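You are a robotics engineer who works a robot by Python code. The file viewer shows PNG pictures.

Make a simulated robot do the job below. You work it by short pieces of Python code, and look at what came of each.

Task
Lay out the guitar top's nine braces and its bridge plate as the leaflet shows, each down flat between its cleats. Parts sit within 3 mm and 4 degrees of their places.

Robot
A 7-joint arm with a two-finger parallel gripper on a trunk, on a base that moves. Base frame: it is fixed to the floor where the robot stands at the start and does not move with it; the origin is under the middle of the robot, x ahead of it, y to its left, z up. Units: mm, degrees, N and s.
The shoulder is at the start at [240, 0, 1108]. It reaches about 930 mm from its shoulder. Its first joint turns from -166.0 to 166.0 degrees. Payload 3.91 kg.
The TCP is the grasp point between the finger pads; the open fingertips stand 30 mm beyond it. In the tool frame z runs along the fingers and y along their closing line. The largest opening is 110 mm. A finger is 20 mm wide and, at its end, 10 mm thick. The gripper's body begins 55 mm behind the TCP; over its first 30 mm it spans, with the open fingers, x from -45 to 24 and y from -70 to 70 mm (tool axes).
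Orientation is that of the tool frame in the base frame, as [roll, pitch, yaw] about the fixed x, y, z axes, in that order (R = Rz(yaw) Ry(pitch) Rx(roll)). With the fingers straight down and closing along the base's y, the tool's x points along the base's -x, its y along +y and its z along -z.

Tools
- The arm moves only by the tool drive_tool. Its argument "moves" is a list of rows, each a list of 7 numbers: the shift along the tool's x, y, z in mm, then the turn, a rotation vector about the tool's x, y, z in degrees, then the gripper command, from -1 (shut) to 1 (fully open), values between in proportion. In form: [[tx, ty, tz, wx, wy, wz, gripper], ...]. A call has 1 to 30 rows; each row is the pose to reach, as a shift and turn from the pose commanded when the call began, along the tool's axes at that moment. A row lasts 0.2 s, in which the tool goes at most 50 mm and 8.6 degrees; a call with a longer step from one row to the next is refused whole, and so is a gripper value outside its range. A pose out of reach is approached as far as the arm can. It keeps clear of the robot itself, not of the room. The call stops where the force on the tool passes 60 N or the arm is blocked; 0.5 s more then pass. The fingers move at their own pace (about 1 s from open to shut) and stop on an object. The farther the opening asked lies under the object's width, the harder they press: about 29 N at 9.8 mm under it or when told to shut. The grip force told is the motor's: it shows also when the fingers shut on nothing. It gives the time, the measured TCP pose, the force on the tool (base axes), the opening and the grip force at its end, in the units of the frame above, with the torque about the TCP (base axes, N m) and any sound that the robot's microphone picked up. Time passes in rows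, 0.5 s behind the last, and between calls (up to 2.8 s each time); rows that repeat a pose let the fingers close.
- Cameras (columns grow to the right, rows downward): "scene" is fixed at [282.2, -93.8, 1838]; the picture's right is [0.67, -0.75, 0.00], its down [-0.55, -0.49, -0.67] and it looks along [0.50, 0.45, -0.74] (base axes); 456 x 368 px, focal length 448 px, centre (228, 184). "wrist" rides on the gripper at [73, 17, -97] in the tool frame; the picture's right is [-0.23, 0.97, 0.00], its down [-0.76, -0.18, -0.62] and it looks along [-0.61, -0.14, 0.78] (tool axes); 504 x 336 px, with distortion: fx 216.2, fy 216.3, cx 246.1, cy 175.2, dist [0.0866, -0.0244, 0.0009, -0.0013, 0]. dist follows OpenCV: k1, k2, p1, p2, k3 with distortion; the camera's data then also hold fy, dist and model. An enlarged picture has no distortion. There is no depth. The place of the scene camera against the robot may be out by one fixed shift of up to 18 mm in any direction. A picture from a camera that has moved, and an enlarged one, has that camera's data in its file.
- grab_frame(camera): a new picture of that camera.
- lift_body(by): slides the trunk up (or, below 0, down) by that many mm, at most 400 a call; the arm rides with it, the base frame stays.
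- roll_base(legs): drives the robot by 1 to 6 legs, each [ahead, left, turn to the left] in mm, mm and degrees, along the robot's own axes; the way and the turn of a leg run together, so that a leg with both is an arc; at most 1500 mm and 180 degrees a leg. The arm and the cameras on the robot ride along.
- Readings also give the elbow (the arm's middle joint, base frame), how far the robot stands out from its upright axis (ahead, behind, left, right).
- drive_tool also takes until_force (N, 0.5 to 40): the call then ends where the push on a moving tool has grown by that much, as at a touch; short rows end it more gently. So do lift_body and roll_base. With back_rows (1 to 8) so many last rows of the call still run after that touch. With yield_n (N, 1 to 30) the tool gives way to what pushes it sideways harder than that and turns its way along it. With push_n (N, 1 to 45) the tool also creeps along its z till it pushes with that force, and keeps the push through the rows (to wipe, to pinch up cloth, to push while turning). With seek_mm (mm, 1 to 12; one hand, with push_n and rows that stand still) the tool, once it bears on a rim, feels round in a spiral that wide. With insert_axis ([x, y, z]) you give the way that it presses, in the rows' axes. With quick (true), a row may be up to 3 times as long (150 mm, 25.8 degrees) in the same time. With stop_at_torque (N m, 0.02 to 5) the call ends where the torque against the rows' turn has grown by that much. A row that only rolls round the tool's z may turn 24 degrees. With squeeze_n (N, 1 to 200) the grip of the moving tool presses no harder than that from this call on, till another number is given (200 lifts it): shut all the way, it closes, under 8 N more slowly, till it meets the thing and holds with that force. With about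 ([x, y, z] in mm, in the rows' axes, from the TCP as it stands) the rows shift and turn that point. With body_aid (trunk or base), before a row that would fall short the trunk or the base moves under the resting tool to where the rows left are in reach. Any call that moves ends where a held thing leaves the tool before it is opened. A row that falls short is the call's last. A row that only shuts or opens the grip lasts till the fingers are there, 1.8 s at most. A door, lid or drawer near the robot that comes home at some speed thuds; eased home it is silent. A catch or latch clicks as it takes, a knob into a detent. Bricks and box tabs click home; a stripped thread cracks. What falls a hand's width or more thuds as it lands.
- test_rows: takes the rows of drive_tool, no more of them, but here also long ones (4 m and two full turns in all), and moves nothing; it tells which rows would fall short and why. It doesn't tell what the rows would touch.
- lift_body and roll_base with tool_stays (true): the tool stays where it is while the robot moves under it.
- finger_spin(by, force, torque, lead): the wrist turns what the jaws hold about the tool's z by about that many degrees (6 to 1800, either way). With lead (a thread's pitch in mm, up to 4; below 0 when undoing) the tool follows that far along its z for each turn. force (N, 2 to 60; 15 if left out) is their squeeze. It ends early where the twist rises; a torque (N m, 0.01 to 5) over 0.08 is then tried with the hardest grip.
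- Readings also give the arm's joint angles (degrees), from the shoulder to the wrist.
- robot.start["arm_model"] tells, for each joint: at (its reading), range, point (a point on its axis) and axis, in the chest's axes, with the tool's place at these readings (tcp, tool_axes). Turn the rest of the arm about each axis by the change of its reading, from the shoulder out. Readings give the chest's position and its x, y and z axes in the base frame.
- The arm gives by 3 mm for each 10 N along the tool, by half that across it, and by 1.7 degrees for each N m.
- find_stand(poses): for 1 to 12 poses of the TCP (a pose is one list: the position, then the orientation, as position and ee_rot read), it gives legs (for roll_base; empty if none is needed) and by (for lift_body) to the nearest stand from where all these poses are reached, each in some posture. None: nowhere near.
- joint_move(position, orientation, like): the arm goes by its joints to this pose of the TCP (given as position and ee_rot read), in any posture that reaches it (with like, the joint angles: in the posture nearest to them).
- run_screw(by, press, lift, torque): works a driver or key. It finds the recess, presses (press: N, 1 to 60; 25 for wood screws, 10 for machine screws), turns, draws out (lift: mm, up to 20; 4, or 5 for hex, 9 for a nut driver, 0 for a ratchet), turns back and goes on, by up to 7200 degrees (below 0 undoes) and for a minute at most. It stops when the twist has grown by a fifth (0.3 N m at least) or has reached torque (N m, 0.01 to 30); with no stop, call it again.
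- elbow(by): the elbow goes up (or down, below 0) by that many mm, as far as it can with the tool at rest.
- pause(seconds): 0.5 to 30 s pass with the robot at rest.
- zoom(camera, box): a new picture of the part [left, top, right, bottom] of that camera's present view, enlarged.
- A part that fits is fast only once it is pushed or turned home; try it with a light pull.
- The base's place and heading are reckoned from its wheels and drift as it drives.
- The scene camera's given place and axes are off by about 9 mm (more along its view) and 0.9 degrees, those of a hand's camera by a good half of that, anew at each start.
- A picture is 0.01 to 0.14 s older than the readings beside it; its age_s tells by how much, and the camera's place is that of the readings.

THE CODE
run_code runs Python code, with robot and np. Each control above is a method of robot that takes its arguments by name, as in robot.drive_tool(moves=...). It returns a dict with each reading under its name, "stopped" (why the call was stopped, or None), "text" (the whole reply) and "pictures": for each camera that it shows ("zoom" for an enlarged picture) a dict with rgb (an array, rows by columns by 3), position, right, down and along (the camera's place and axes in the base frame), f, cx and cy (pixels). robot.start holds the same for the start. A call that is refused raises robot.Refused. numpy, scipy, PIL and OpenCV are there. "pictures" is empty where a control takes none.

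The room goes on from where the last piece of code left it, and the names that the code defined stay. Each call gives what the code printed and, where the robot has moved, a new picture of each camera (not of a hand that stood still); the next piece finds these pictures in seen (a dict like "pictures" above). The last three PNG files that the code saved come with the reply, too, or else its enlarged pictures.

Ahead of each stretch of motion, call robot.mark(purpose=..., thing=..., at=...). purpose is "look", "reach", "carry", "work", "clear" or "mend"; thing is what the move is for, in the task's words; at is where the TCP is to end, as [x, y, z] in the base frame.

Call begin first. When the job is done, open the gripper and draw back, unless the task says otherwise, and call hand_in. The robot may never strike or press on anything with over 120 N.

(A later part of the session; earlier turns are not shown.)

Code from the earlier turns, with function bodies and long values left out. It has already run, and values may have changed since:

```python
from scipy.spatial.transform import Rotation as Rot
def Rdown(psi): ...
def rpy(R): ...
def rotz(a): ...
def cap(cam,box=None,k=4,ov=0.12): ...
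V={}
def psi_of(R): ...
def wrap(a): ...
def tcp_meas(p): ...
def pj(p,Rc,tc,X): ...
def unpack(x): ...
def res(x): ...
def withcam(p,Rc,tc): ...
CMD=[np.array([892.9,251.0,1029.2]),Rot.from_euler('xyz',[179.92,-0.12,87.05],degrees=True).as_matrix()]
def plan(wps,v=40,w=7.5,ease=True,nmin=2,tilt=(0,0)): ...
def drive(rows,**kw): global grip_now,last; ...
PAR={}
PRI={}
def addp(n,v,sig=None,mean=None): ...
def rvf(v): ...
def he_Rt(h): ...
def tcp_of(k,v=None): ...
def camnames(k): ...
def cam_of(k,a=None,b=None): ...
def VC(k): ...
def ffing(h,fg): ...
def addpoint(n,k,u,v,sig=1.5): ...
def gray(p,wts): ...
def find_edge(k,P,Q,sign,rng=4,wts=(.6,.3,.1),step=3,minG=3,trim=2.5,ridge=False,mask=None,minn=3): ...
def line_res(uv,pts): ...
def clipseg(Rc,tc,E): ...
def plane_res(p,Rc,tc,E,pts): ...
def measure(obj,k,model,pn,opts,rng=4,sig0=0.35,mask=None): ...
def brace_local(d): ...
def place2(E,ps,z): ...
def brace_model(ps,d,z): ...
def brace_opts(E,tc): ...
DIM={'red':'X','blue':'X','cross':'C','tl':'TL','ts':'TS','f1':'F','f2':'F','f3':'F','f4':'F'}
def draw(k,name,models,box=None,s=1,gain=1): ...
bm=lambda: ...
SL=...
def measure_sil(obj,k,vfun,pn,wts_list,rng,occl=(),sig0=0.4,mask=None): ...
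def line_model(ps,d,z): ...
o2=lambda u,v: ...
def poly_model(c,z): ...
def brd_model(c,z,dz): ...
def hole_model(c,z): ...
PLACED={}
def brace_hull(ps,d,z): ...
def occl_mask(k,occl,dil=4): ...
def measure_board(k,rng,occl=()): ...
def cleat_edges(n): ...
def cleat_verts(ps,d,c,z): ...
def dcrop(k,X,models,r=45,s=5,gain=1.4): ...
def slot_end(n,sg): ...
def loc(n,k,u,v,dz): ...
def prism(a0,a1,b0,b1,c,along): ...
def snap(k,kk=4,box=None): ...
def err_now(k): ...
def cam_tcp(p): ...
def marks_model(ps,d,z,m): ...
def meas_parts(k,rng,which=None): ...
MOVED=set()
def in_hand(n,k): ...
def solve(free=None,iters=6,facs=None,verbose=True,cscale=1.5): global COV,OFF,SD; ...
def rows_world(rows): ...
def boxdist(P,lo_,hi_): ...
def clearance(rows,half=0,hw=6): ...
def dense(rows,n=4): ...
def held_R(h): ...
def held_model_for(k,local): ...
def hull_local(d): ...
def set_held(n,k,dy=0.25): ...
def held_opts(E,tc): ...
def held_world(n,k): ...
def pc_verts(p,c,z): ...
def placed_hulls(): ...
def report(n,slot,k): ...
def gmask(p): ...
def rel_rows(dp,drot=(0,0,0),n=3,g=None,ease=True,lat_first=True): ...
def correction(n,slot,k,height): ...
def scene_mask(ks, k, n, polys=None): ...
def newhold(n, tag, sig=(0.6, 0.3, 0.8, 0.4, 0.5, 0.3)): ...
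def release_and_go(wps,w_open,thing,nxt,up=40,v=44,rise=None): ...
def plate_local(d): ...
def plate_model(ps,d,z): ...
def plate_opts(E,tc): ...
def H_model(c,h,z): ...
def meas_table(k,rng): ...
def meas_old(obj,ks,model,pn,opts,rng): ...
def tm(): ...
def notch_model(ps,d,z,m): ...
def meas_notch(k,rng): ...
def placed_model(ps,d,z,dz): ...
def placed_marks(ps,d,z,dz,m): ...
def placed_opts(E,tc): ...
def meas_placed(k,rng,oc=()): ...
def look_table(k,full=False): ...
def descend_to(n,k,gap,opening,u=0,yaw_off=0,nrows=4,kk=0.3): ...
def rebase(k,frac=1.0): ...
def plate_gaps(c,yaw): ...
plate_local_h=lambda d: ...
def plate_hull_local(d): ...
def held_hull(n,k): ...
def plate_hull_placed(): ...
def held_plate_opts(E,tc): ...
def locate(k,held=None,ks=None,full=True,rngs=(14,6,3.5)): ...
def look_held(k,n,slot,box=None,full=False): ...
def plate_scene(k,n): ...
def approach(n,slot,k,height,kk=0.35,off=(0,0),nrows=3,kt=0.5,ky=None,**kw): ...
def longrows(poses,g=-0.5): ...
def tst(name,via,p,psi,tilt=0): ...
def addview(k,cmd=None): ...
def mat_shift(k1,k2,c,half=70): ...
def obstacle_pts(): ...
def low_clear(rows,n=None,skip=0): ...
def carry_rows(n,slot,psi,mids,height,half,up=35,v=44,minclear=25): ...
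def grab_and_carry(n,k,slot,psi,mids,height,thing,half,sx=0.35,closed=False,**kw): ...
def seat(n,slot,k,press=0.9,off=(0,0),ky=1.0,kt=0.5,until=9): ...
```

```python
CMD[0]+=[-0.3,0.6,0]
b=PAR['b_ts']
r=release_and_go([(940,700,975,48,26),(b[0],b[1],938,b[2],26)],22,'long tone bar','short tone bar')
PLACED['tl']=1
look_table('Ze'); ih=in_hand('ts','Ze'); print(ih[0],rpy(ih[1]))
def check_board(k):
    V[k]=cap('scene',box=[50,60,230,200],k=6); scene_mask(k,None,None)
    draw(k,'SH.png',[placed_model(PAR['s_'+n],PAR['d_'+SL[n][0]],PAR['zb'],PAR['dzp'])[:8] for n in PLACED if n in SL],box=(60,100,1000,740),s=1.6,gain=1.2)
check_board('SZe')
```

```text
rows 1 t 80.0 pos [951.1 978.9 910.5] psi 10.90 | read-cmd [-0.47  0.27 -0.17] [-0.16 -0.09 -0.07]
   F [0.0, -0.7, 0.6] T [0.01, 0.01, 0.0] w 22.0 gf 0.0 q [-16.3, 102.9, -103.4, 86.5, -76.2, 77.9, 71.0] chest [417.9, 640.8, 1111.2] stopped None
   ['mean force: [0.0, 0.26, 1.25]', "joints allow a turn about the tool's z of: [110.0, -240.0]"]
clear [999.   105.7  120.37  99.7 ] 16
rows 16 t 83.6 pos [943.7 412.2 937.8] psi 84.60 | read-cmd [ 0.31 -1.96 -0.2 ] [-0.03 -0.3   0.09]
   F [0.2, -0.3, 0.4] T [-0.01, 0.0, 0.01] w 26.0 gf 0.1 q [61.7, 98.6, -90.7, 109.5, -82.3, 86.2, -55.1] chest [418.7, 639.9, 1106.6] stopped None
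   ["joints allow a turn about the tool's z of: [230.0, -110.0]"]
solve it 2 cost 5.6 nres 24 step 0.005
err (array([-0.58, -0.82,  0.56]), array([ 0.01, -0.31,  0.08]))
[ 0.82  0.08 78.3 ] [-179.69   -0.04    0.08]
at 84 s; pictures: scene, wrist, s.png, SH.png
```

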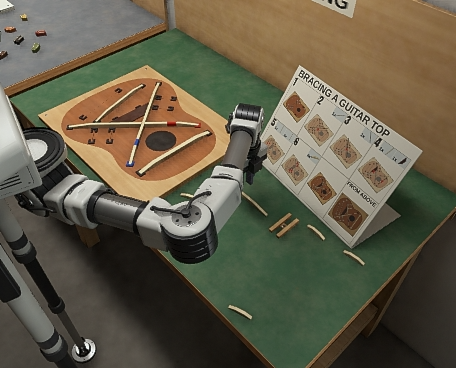

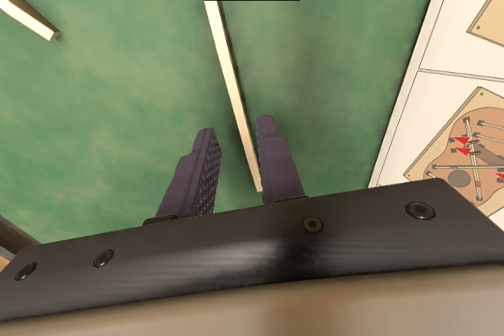

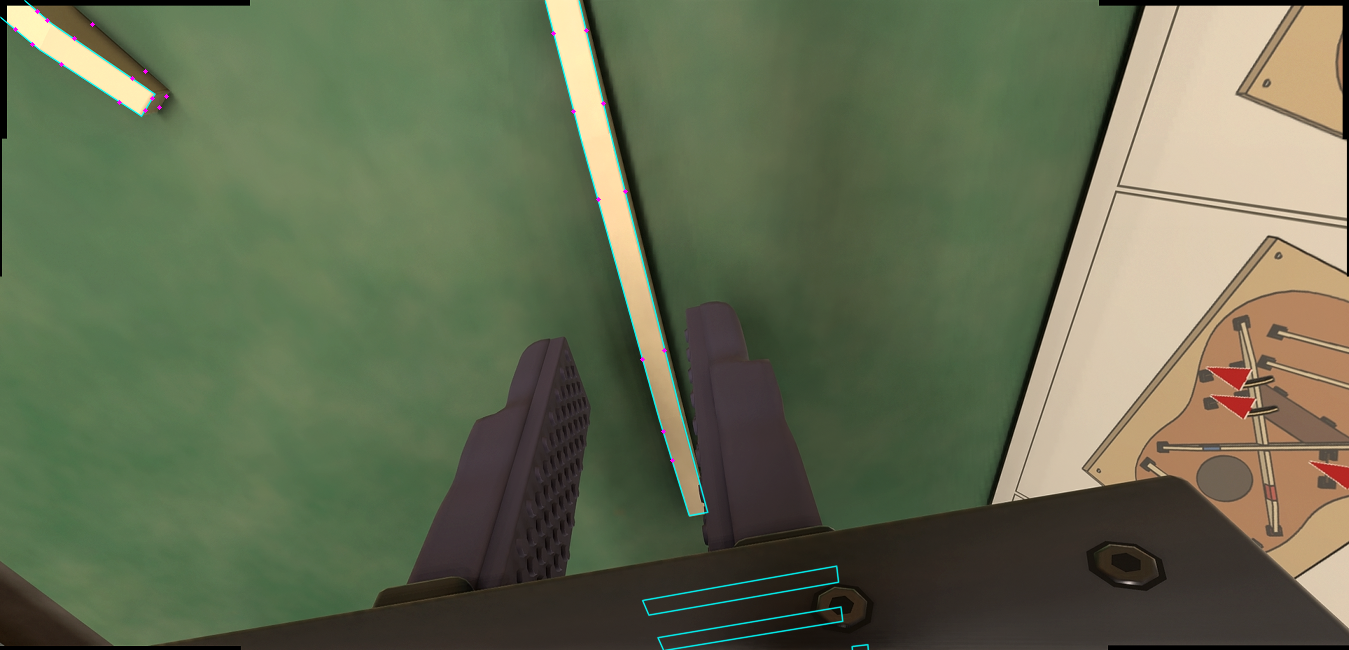

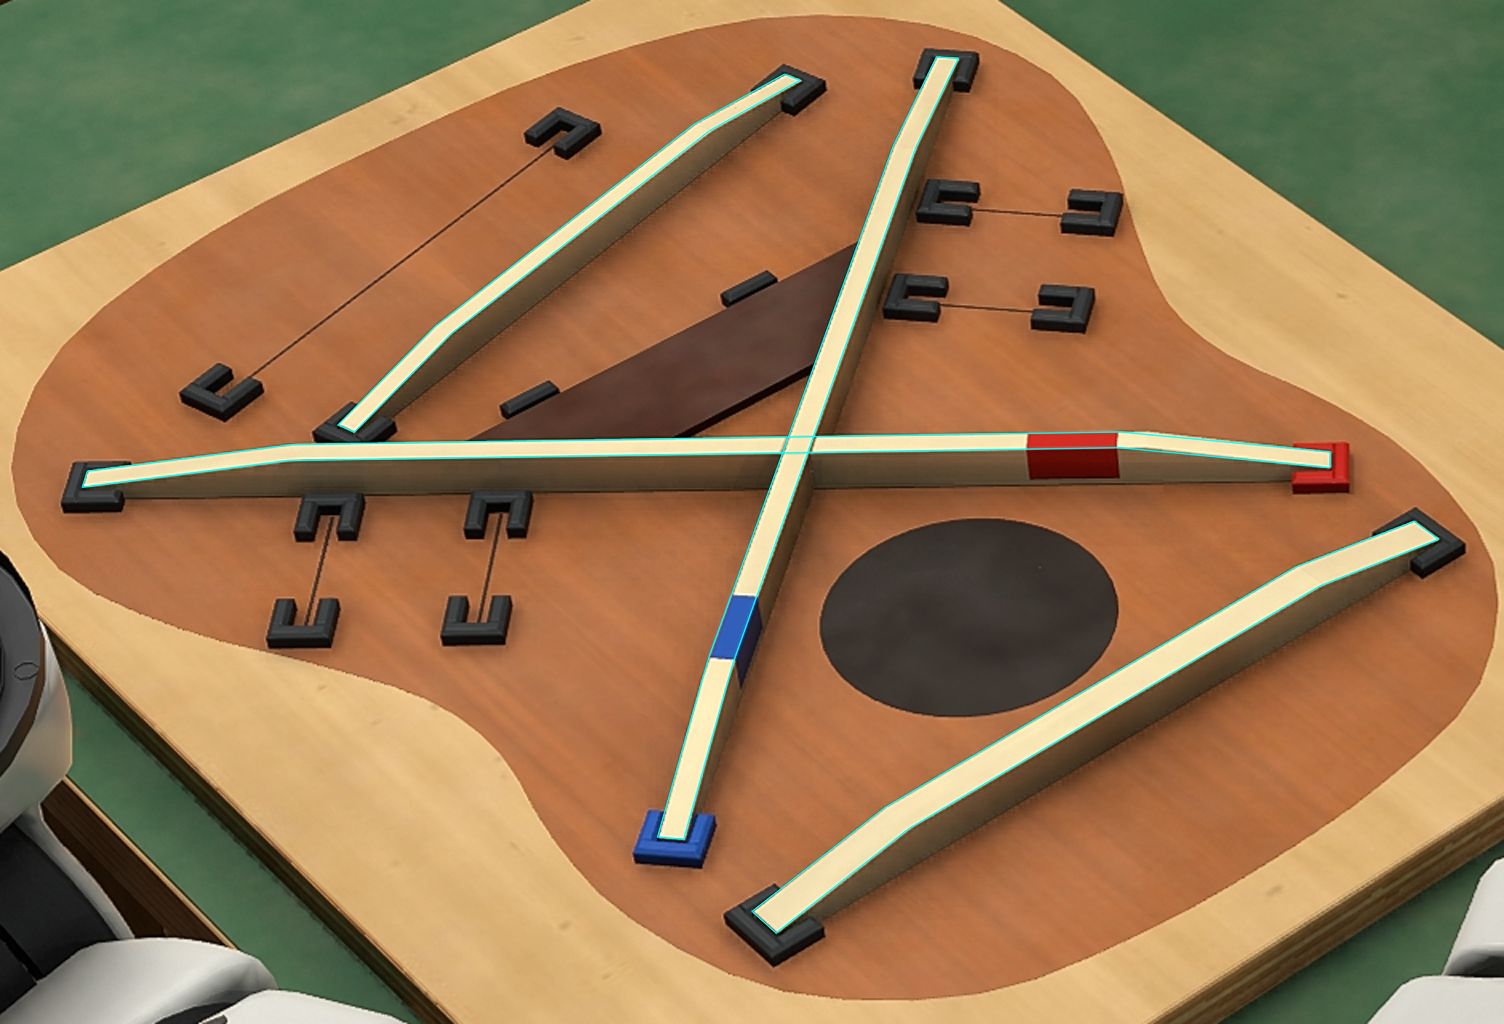

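```python
r=descend_to('ts','Ze',2.8,24)
look_table('Zf'); ih=in_hand('ts','Zf'); print(ih[0],rpy(ih[1]),SD['v_Zf'])
ms=mat_shift('Ze','Zf',(940,430)); print(ms)
```

```text
shift [  0.17   0.25 -45.5 ] [-0.    0.16 -0.02]
rows 4 t 84.8 pos [943.9 413.9 892.8] psi 84.60 | read-cmd [ 0.33 -0.51  0.3 ] [-0.38 -0.02  0.12]
   F [0.1, -0.2, 0.5] T [0.0, -0.03, 0.0] w 23.8 gf 0.1 q [60.8, 95.8, -95.5, 109.6, -86.7, 83.2, -54.1] chest [418.7, 639.9, 1106.6] stopped None
   ["joints allow a turn about the tool's z of: [230.0, -110.0]"]
solve it 2 cost 1.4 nres 10 step 0.003
err (array([-0.34,  0.22,  0.5 ]), array([-0.44, -0.06,  0.08]))
[-0.19  0.24 32.75] [179.95   0.45   0.06] [0.12 0.55 0.37 0.13 0.12 0.05]
(np.float64(-0.034317442257679596), np.float64(0.3628269339297796), np.float64(0.9386797077737506))
at 85 s; pictures: scene, wrist, s.png
```

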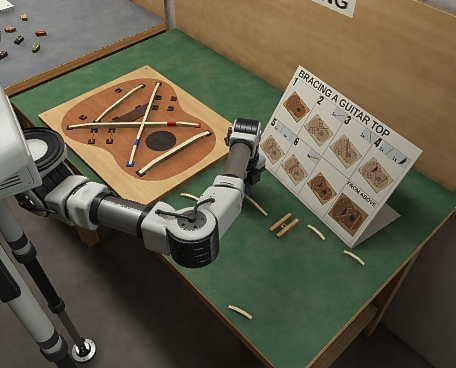

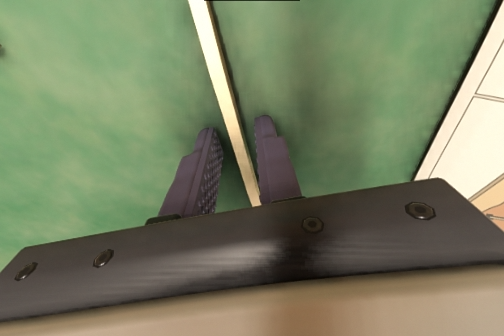

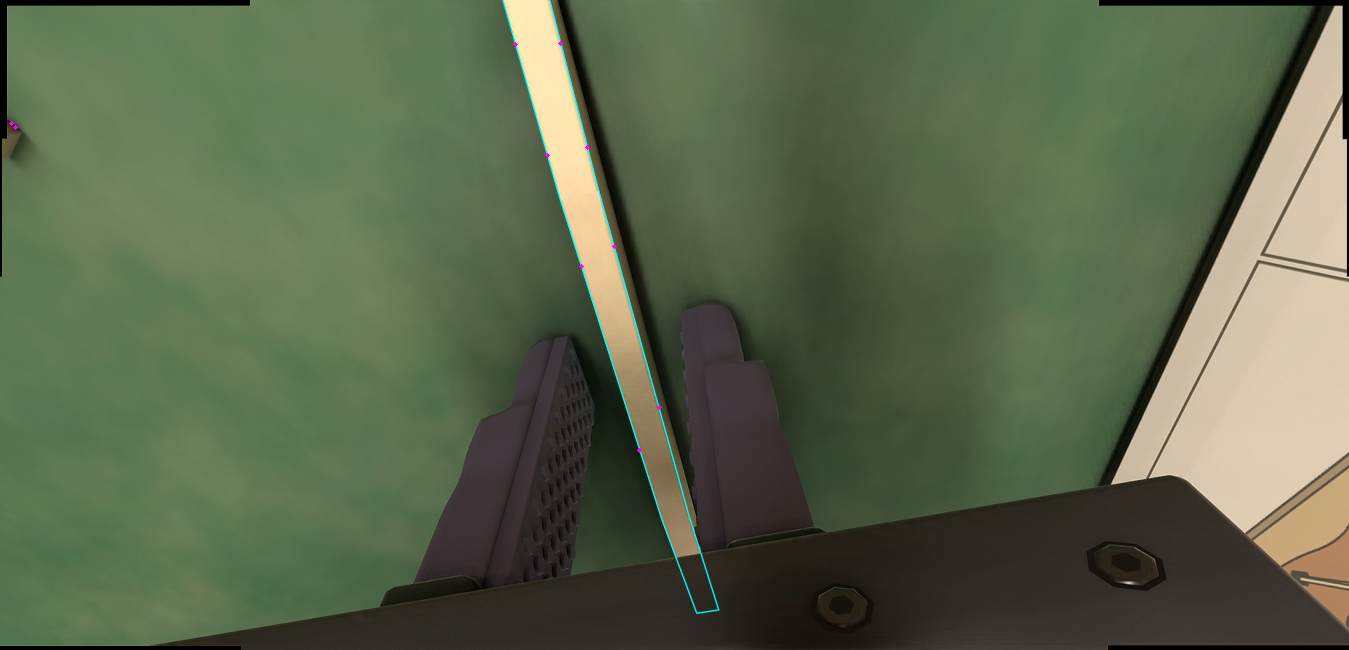

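```python
PAR['v_Zf'][:2]+=np.array(ms[:2])*0.8
r=grab_and_carry('ts','Zf','ts',11.05,[(938,560,962,68),(925,850,968,28)],13,'short tone bar',92,sx=0.45)
look_held('Zg','ts','ts');
```

```text
clear [105.07  82.79  97.36  88.78] [28.62  7.37] 18
rows 1 t 85.7 pos [944.  413.7 892.7] psi 84.70 | read-cmd [ 0.43 -0.71  0.2 ] [0.04 0.24 0.22]
   F [-1.0, 1.0, -0.7] T [-0.01, -0.01, -0.01] w 5.9 gf 29.1 q [60.7, 95.7, -95.4, 109.2, -86.2, 83.4, -54.5] chest [418.7, 639.9, 1106.6] stopped None
   ['mean force: [0.15, 0.01, 0.07]', "joints allow a turn about the tool's z of: [230.0, -110.0]"]
rows 18 t 89.7 pos [ 915.9 1026.7  924.5] psi 11.30 | read-cmd [-0.25  1.05 -1.12] [ 0.22 -0.06  0.19]
   F [-0.5, 0.5, 0.5] T [0.03, 0.0, -0.01] w 5.9 gf 29.3 q [-22.9, 104.0, -102.7, 84.4, -74.6, 79.0, 75.0] chest [418.1, 640.6, 1109.0] stopped None
   ["joints allow a turn about the tool's z of: [110.0, -240.0]"]
solve it 4 cost 154.9 nres 180 step 0.002
err (array([ 0.54,  1.74, -0.82]), array([ 0.24, -0.01,  0.31])) h [-0.52 -0.02 32.15 -0.12 -0.12 -0.04]
centre (along, across, up) [ 0.85  1.75 12.78] rpy [ 0.11 -0.18  0.27] ends [ 0.85  2.18 13.06] [ 0.85  1.33 12.49]
at 90 s; pictures: scene, wrist, dE.png, dS.png
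```

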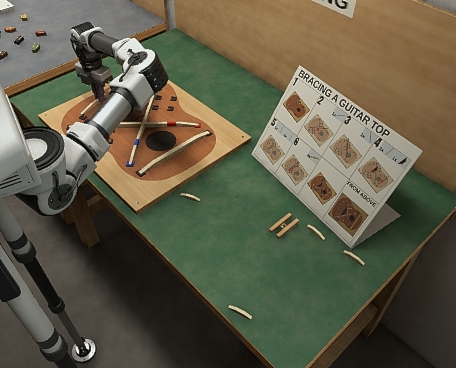

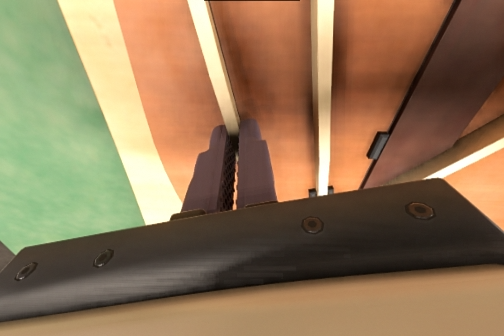

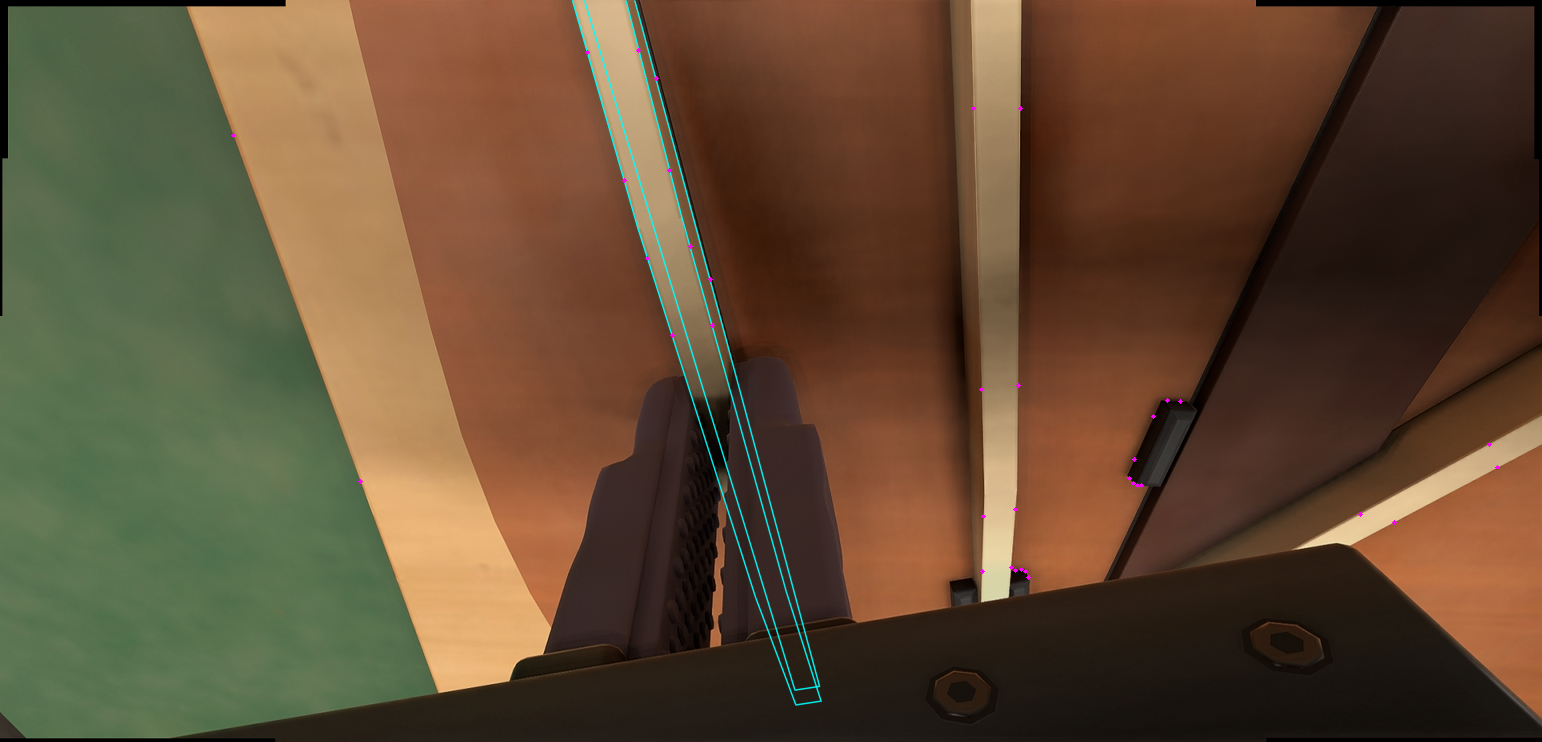

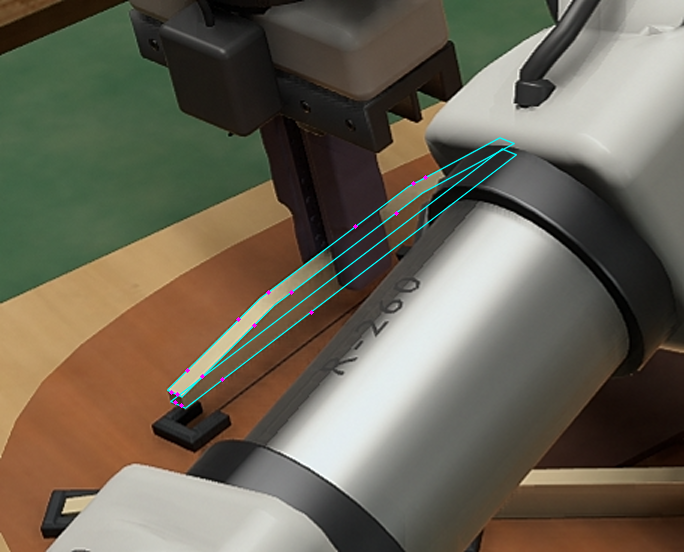

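```python
r=approach('ts','ts','Zg',8.0,kk=0.85,nrows=2)
d,rot=look_held('Zh','ts','ts')
if np.abs(d[:2]).max()<1.2 and abs(rot[2])<0.4:
    r=seat('ts','ts','Zh',press=1.4,off=(0.25,0.1),ky=0.8)
    newhold('ts','ts2',sig=(0.5,0.3,0.6,0.4,0.8,0.3)); look_held('Zi','ts2','ts')
```

```text
centre (along, across, up) [ 0.85  1.75 12.78] rpy [ 0.11 -0.18  0.27] ends [ 0.85  2.18 13.06] [ 0.85  1.33 12.49]
step [-0.33 -1.55 -4.78] [-0.07  0.08 -0.22]
rows 2 t 90.4 pos [ 916.6 1024.1  920.6] psi 10.80 | read-cmd [ 0.77 -0.   -0.24] [ 0.19 -0.16 -0.09]
   F [-0.1, -0.2, -0.3] T [-0.03, -0.01, -0.01] w 5.9 gf 29.0 q [-22.4, 103.8, -102.9, 85.2, -74.9, 78.6, 75.7] chest [418.1, 640.6, 1108.9] stopped None
   ["joints allow a turn about the tool's z of: [100.0, -240.0]"]
solve it 4 cost 165.9 nres 218 step 0.003
err (array([0.23, 0.35, 0.17]), array([ 0.31, -0.08,  0.05])) h [-0.7   0.03 32.02 -0.19 -0.06 -0.  ]
centre (along, across, up) [-0.52 -1.05  9.12] rpy [ 0.05 -0.11 -0.18] ends [-0.53 -1.34  9.3 ] [-0.52 -0.77  8.94]
centre (along, across, up) [-0.52 -1.05  9.12] rpy [ 0.05 -0.11 -0.18] ends [-0.53 -1.34  9.3 ] [-0.52 -0.77  8.94]
step [  0.62   1.28 -10.02] [-0.03  0.05  0.14]
rows 6 t 91.8 pos [ 917.4 1025.1  911.9] psi 10.80 | read-cmd [ 0.95 -0.28  1.08] [ 0.2  -0.11 -0.23]
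   F [0.3, 0.0, 3.9] T [-0.01, 0.05, 0.01] w 5.9 gf 29.0 q [-22.7, 103.1, -103.5, 84.7, -75.4, 78.1, 75.6] chest [417.8, 640.4, 1109.1] stopped None
   ["joints allow a turn about the tool's z of: [110.0, -240.0]"]
solve it 3 cost 162.9 nres 198 step 0.005
err (array([0.07, 0.28, 1.83]), array([ 0.32, -0.1 , -0.07])) h [-0.87  0.05 32.05 -0.22  0.08  0.06]
centre (along, across, up) [-0.02  0.02  0.73] rpy [-0.    0.06 -0.1 ] ends [-0.02 -0.14  0.63] [-0.02  0.17  0.82]
at 92 s; pictures: scene, wrist, dE.png, dS.png
```

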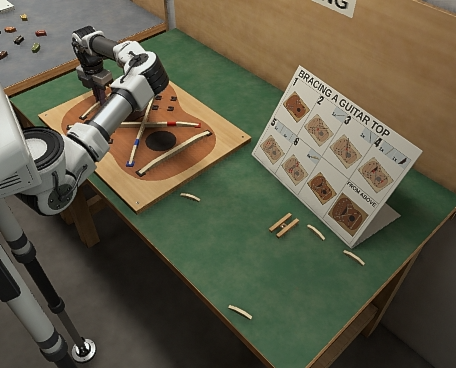

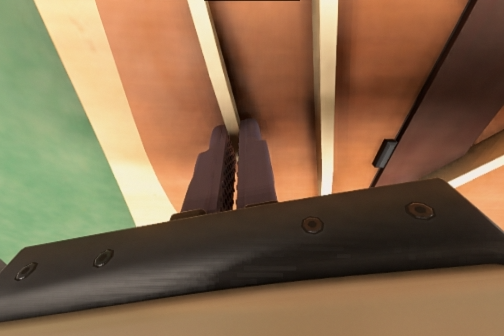

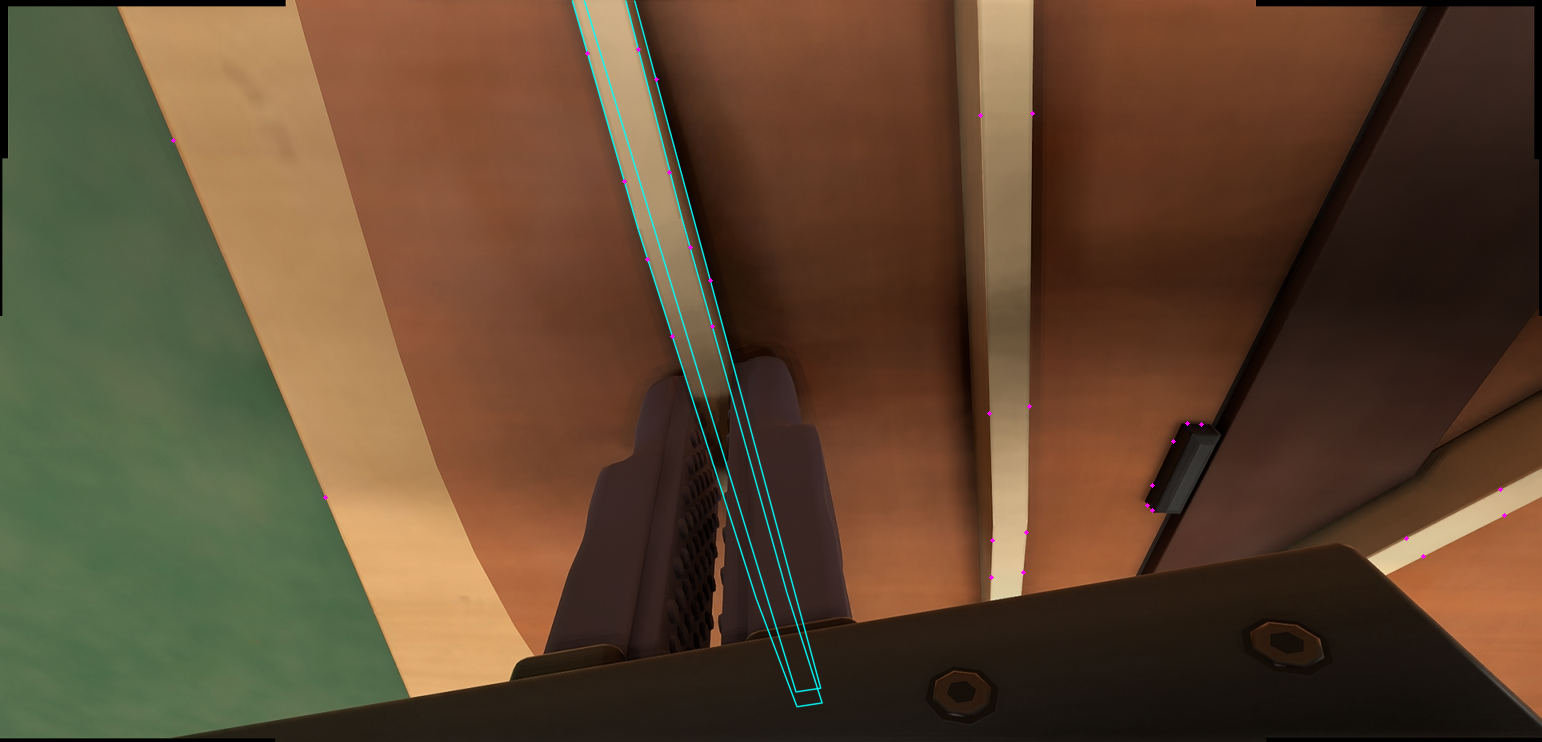

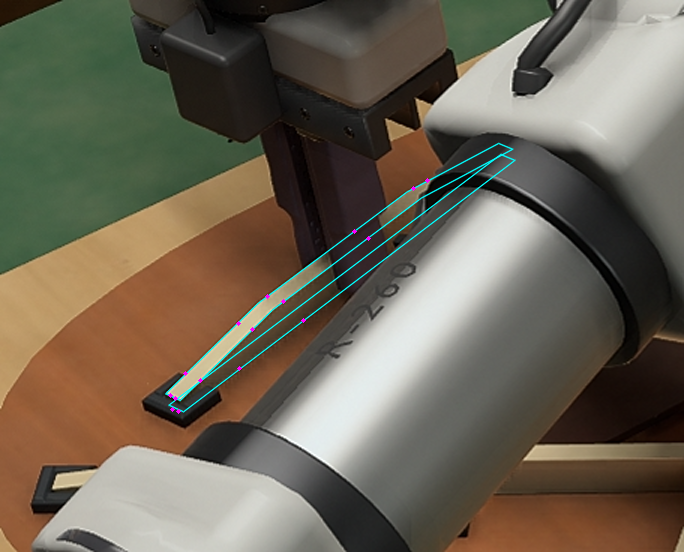

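```python
b=PAR['b_f4']
r=release_and_go([(870,740,972,66,26),(b[0],b[1],935,b[2],26)],22,'short tone bar','first finger brace')
PLACED['ts']=1
look_table('Zj'); ih=in_hand('f4','Zj'); print(ih[0],rpy(ih[1]))
```

```text
rows 1 t 93.0 pos [ 917.4 1025.   911.9] psi 10.80 | read-cmd [ 0.95 -0.38  1.08] [ 0.2  -0.11 -0.23]
   F [0.7, 0.5, -0.8] T [-0.01, -0.02, -0.01] w 21.8 gf 0.0 q [-22.7, 103.2, -103.5, 84.8, -75.4, 78.1, 75.6] chest [418.1, 640.6, 1108.9] stopped None
   ['mean force: [0.2, -0.21, 0.14]', "joints allow a turn about the tool's z of: [110.0, -240.0]"]
clear [999.   206.31 237.69 218.79] 17
rows 17 t 96.9 pos [837.9 520.4 933.6] psi 111.10 | read-cmd [ 0.13 -0.3  -1.4 ] [ 0.14 -0.37  0.19]
   F [0.7, 0.4, -0.7] T [0.01, -0.01, 0.02] w 26.1 gf 0.0 q [65.7, 96.4, -86.8, 135.6, -83.4, 87.4, -59.1] chest [417.3, 640.4, 1109.1] stopped None
   ["joints allow a turn about the tool's z of: [230.0, -110.0]"]
solve it 2 cost 1.2 nres 18 step 0.002
err (array([-0.24,  0.34, -0.29]), array([ 0.09, -0.29,  0.12]))
[-0.38 -0.3  74.45] [-179.7     0.02    0.12]
at 97 s; pictures: scene, wrist, s.png
```

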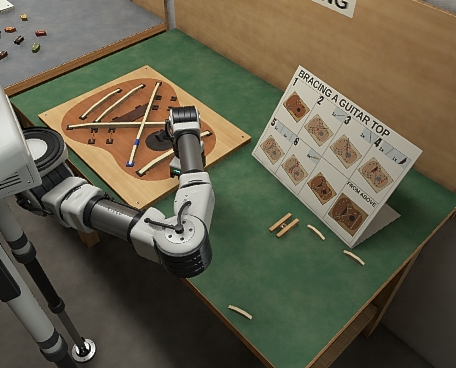

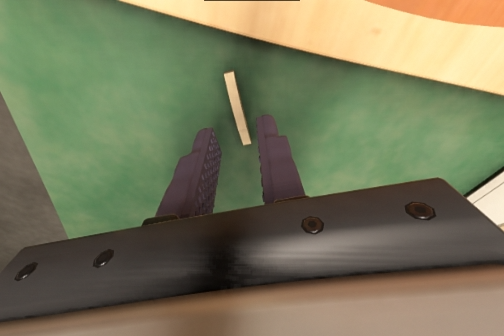

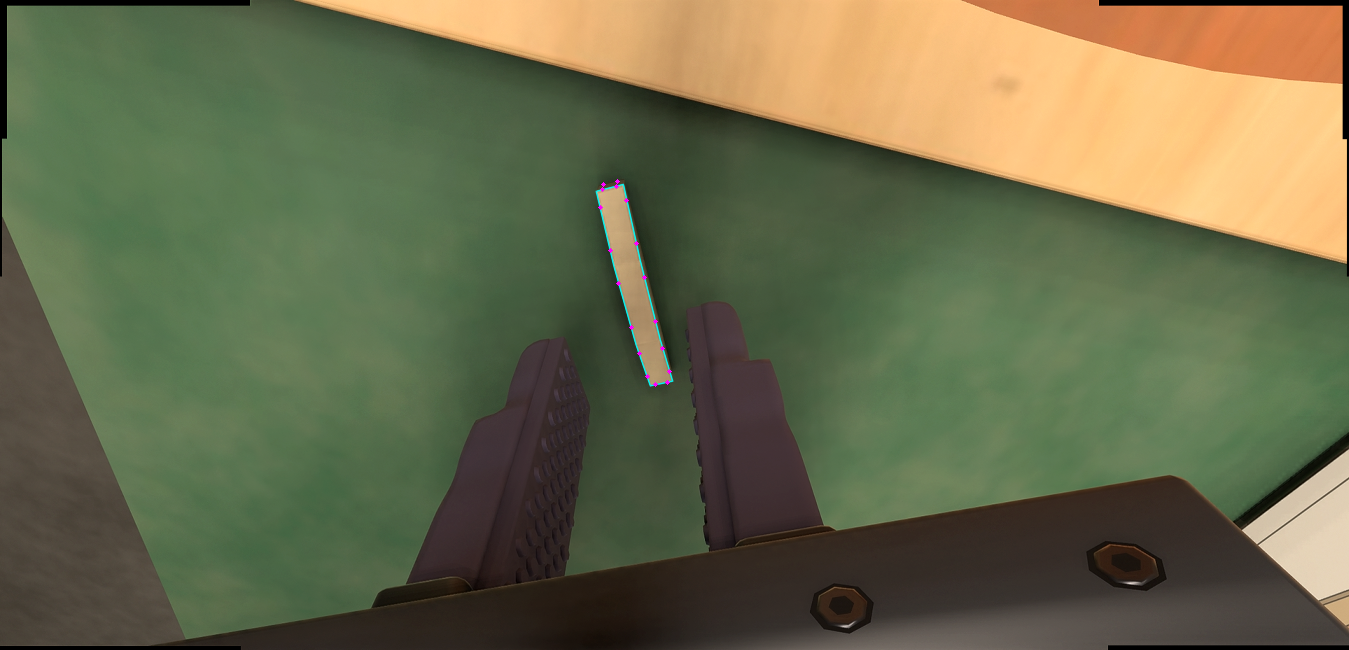

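```python
def pick_small(n,k,gap=2.8,opening=24,kk=0.3):
    b=PAR['b_'+n]; t,R=tcp_of(k); psi=psi_of(R); a=b[2]; e,er=err_now(k)
    if abs(wrap(a-psi))>90: a+=180
    tgt=np.array([*b[:2],PAR['zt'][0]+30+gap]); rot=Rot.from_matrix(Rdown(a)@R.T).as_rotvec(degrees=True); rot[:2]*=0.5; rot[2]+=(1-kk)*er[2]
    dp=tgt-t; dp[:2]+=(1-kk)*e[:2]; print('shift',dp,rot)
    rows=rel_rows(dp,rot,4,g=opening/55-1); rows.append(rows[-1][:6]+[-1.0])
    r=drive(rows); assert abs(r['width']-6.2)<1.5
    addp('h_'+n,[0,0,30+gap,0,0,0],[1.5,0.25,0.9,0.3,0.4,0.3]); return r
r=pick_small('f4','Zj')
r=grab_and_carry('f4',None,'fa',126.6,[(950,690,965,118)],13,'first finger brace',30,closed=True)
look_held('Zk','f4','fa');
```

```text
shift [  0.07  -0.1  -41.65] [-0.05  0.14 -0.03]
rows 5 t 98.5 pos [839.3 520.6 893.6] psi 111.10 | read-cmd [1.46 0.   0.25] [-0.34  0.03  0.23]
   F [0.3, 0.1, 0.7] T [-0.01, 0.01, -0.02] w 6.1 gf 29.2 q [64.6, 94.2, -93.5, 135.4, -89.6, 84.9, -58.4] chest [417.3, 640.5, 1109.1] stopped None
   ["joints allow a turn about the tool's z of: [230.0, -110.0]"]
clear [198.38 185.43 216.59 200.32] [12.7   7.37] 14
rows 14 t 101.7 pos [1086.2  890.   925.2] psi 126.60 | read-cmd [ 1.63  0.75 -0.47] [-0.18 -0.26  0.  ]
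   F [0.5, -0.9, 0.2] T [0.03, 0.01, 0.01] w 6.1 gf 29.1 q [-10.3, 95.5, -94.6, 67.9, -83.5, 87.8, -66.7] chest [417.3, 640.3, 1109.1] stopped None
   ["joints allow a turn about the tool's z of: [240.0, -100.0]"]
solve it 4 cost 229.0 nres 288 step 0.011
err (array([-0.17,  1.65, -0.46]), array([-0.18, -0.27, -0.  ])) h [-0.26 -0.   33.31 -0.1  -0.1   0.01]
centre (along, across, up) [ 0.99 -0.91 12.03] rpy [-0.21  0.2   0.01] ends [ 0.99 -0.9  11.93] [ 0.99 -0.91 12.13]
at 102 s; pictures: scene, wrist, dE.png, dS.png
```

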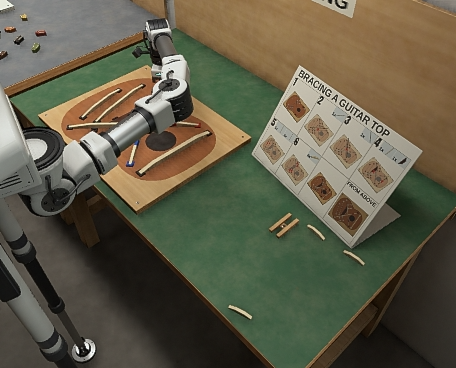

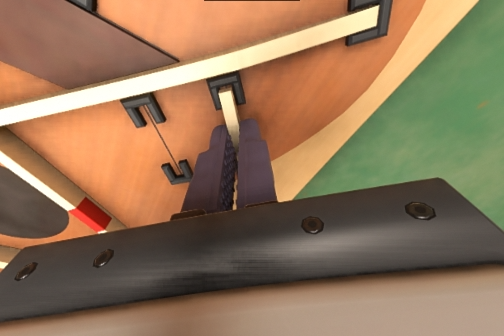

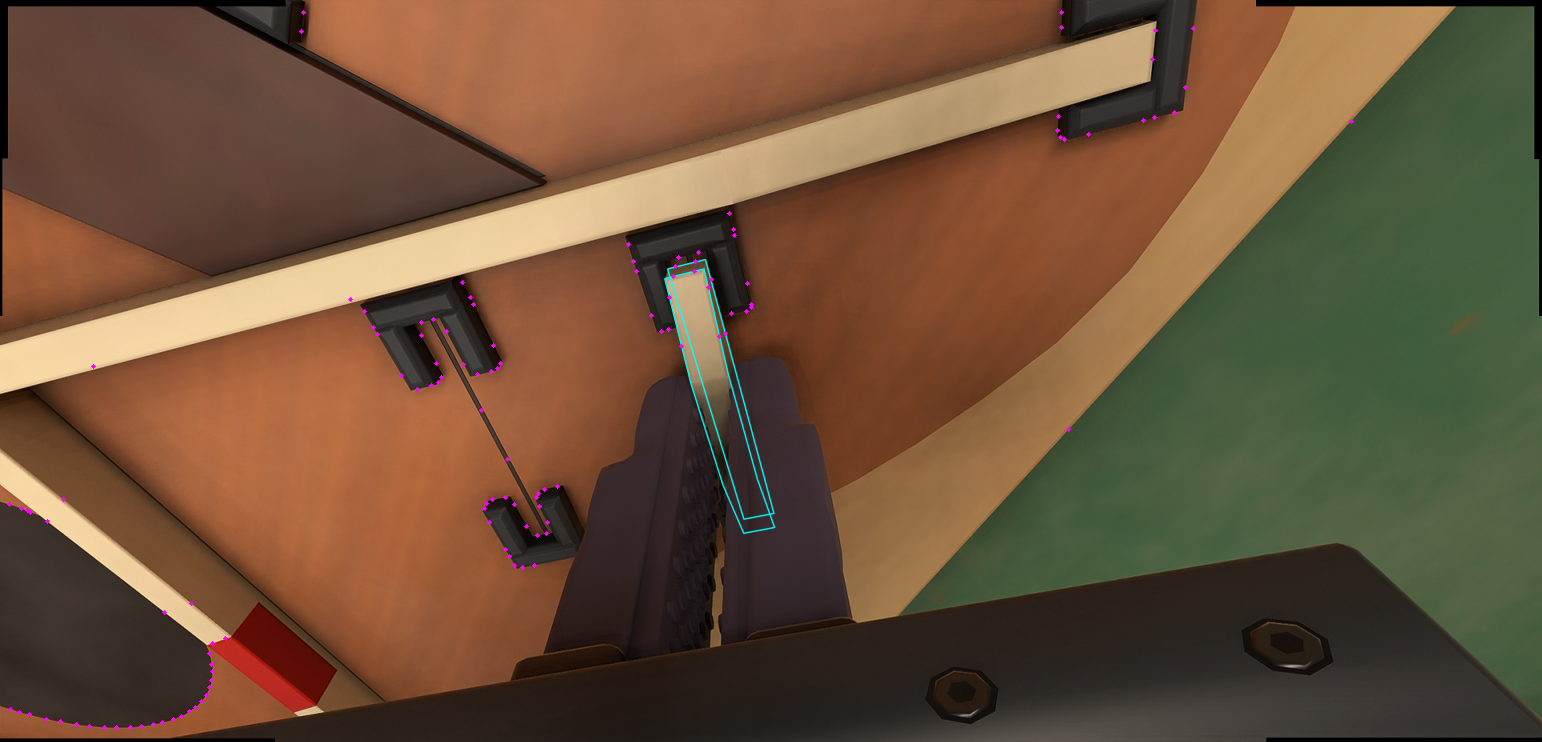

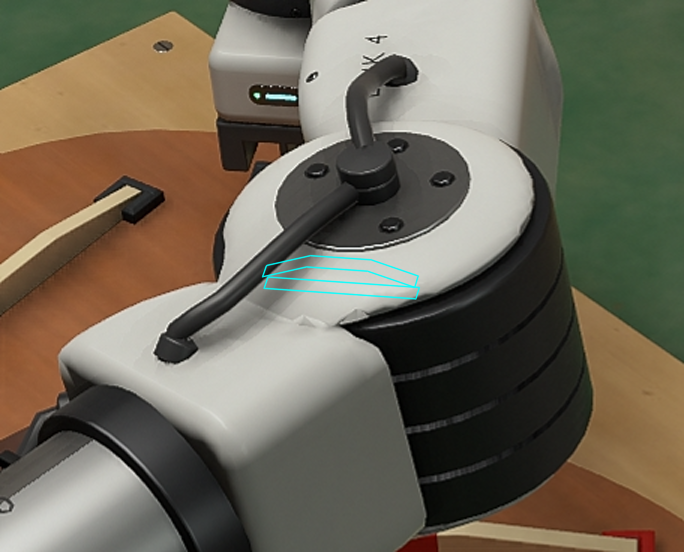

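```python
def finish(n,slot,k,kk=0.5):
    r=approach(n,slot,k,7.8,kk=kk,nrows=2); k2=k+'2'
    d,rot=look_held(k2,n,slot)
    if np.abs(d[:2]).max()<1.4 and abs(rot[2])<0.8:
        r=seat(n,slot,k2,press=1.5,off=(0.2,0.05),ky=0.8)
        newhold(n,n+'_s',sig=(0.5,0.3,0.6,0.4,0.8,0.3)); look_held(k+'3',n+'_s',slot)
finish('f4','fa','Zk')
```

```text
centre (along, across, up) [ 0.99 -0.91 12.03] rpy [-0.21  0.2   0.01] ends [ 0.99 -0.9  11.93] [ 0.99 -0.91 12.13]
step [-0.06 -0.53 -4.23] [ 0.02  0.14 -0.01]
rows 2 t 102.3 pos [1085.7  888.9  920.6] psi 126.60 | read-cmd [ 1.19  0.18 -0.84] [-0.2  -0.4   0.01]
   F [0.1, -0.3, -0.6] T [-0.01, -0.01, 0.0] w 6.1 gf 29.3 q [-10.0, 95.2, -94.8, 68.2, -83.7, 87.5, -66.7] chest [417.3, 640.5, 1109.1] stopped None
   ["joints allow a turn about the tool's z of: [240.0, -100.0]"]
solve it 4 cost 262.9 nres 302 step 0.007
err (array([-0.01,  0.63,  0.16]), array([-0.18, -0.42,  0.01])) h [-0.32 -0.02 33.55 -0.17 -0.2   0.02]
centre (along, across, up) [-0.38 -0.06  8.19] rpy [-0.3   0.1   0.02] ends [-0.38 -0.05  8.14] [-0.38 -0.08  8.24]
centre (along, across, up) [-0.38 -0.06  8.19] rpy [-0.3   0.1   0.02] ends [-0.38 -0.05  8.14] [-0.38 -0.08  8.24]
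step [ 0.1   0.37 -9.19] [-0.05  0.15 -0.02]
rows 6 t 103.7 pos [1084.6  888.3  914.4] psi 126.70 | read-cmd [-0.01 -0.79  2.15] [-0.31 -0.17  0.13]
   F [0.1, -0.8, 2.1] T [-0.08, -0.06, 0.04] w 6.1 gf 28.8 q [-10.3, 94.5, -95.1, 67.7, -83.9, 87.2, -66.9] chest [417.1, 640.4, 1109.2] stopped None
   ["joints allow a turn about the tool's z of: [240.0, -100.0]"]
solve it 4 cost 329.9 nres 288 step 0.006
err (array([-0.23,  1.06,  1.61]), array([-0.18, -0.34,  0.04])) h [-0.46 -0.1  33.74 -0.04 -0.08  0.03]
centre (along, across, up) [ 0.26 -0.24  0.25] rpy [0.06 0.11 0.04] ends [ 0.26 -0.22  0.2 ] [ 0.26 -0.26  0.31]
at 104 s; pictures: scene, wrist, dE.png, dS.png
```

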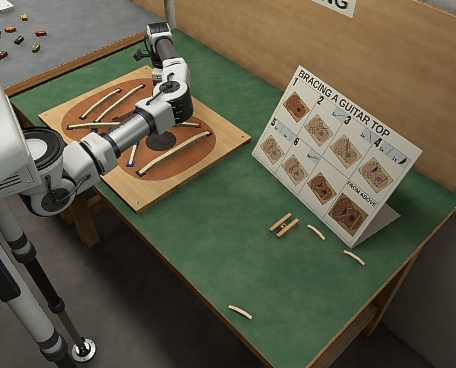

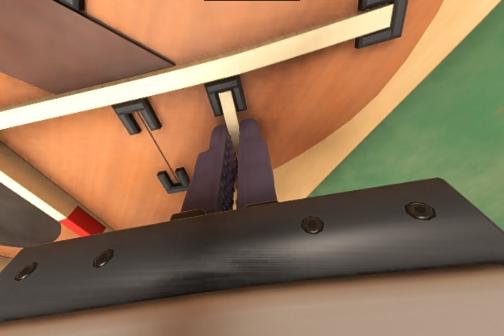

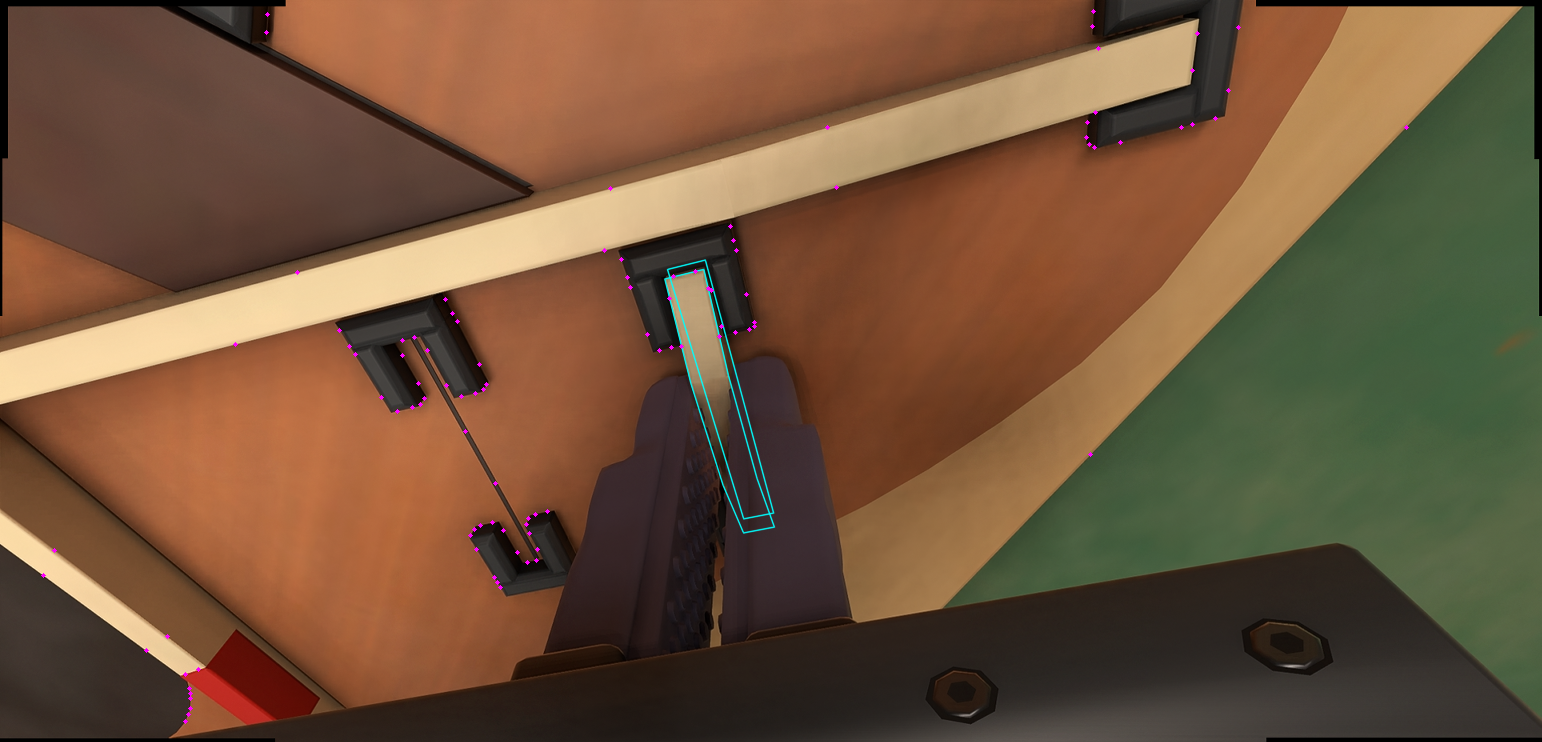

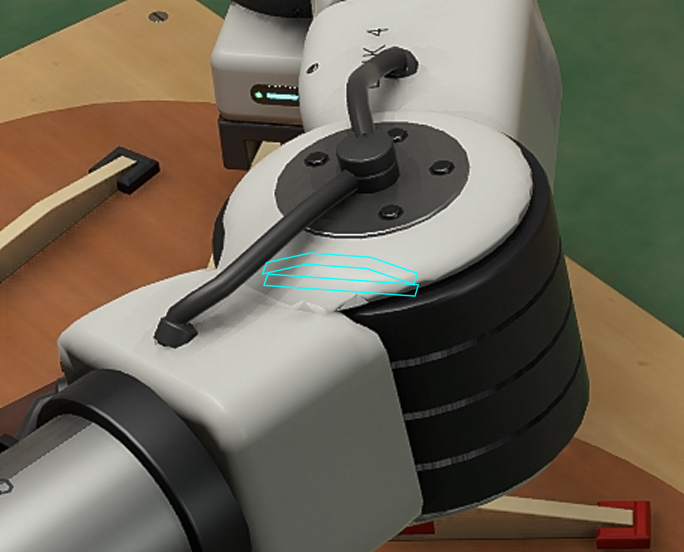

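```python
b=PAR['b_f3']
r=release_and_go([(890,520,972,115,26),(b[0],b[1],935,b[2],26)],22,'first finger brace','second finger brace')
PLACED['fa']=1
look_table('Zl'); ih=in_hand('f3','Zl'); print(ih[0],rpy(ih[1]))
check_board('SZl')
```

```text
rows 1 t 104.5 pos [1084.4  889.1  912.8] psi 126.70 | read-cmd [-0.21  0.01  0.55] [-0.31 -0.17  0.13]
   F [-0.7, -0.3, 0.6] T [0.02, -0.01, 0.0] w 21.7 gf 0.0 q [-10.3, 94.5, -95.2, 67.8, -83.9, 87.1, -66.9] chest [417.2, 640.4, 1109.1] stopped None
   ['mean force: [0.2, 0.04, 1.53]', "joints allow a turn about the tool's z of: [240.0, -100.0]"]
clear [999.   168.71 210.45 170.53] 22
rows 22 t 109.4 pos [674.6 189.6 933.9] psi 103.30 | read-cmd [ 1.17 -0.28 -1.1 ] [-0.07 -0.12  0.15]
   F [-0.3, -0.2, 0.0] T [0.0, 0.01, -0.01] w 25.7 gf 0.2 q [108.2, 91.7, -86.3, 114.1, -87.0, 92.5, -115.2] chest [418.8, 640.9, 1108.4] stopped None
   ["joints allow a turn about the tool's z of: [290.0, -50.0]"]
solve it 3 cost 2.9 nres 18 step 0.000
err (array([ 0.33,  0.11, -0.57]), array([-0.04, -0.09,  0.1 ]))
[ 0.04 -0.45 74.17] [-179.92    0.06    0.1 ]
at 109 s; pictures: scene, wrist, s.png, SH.png
```

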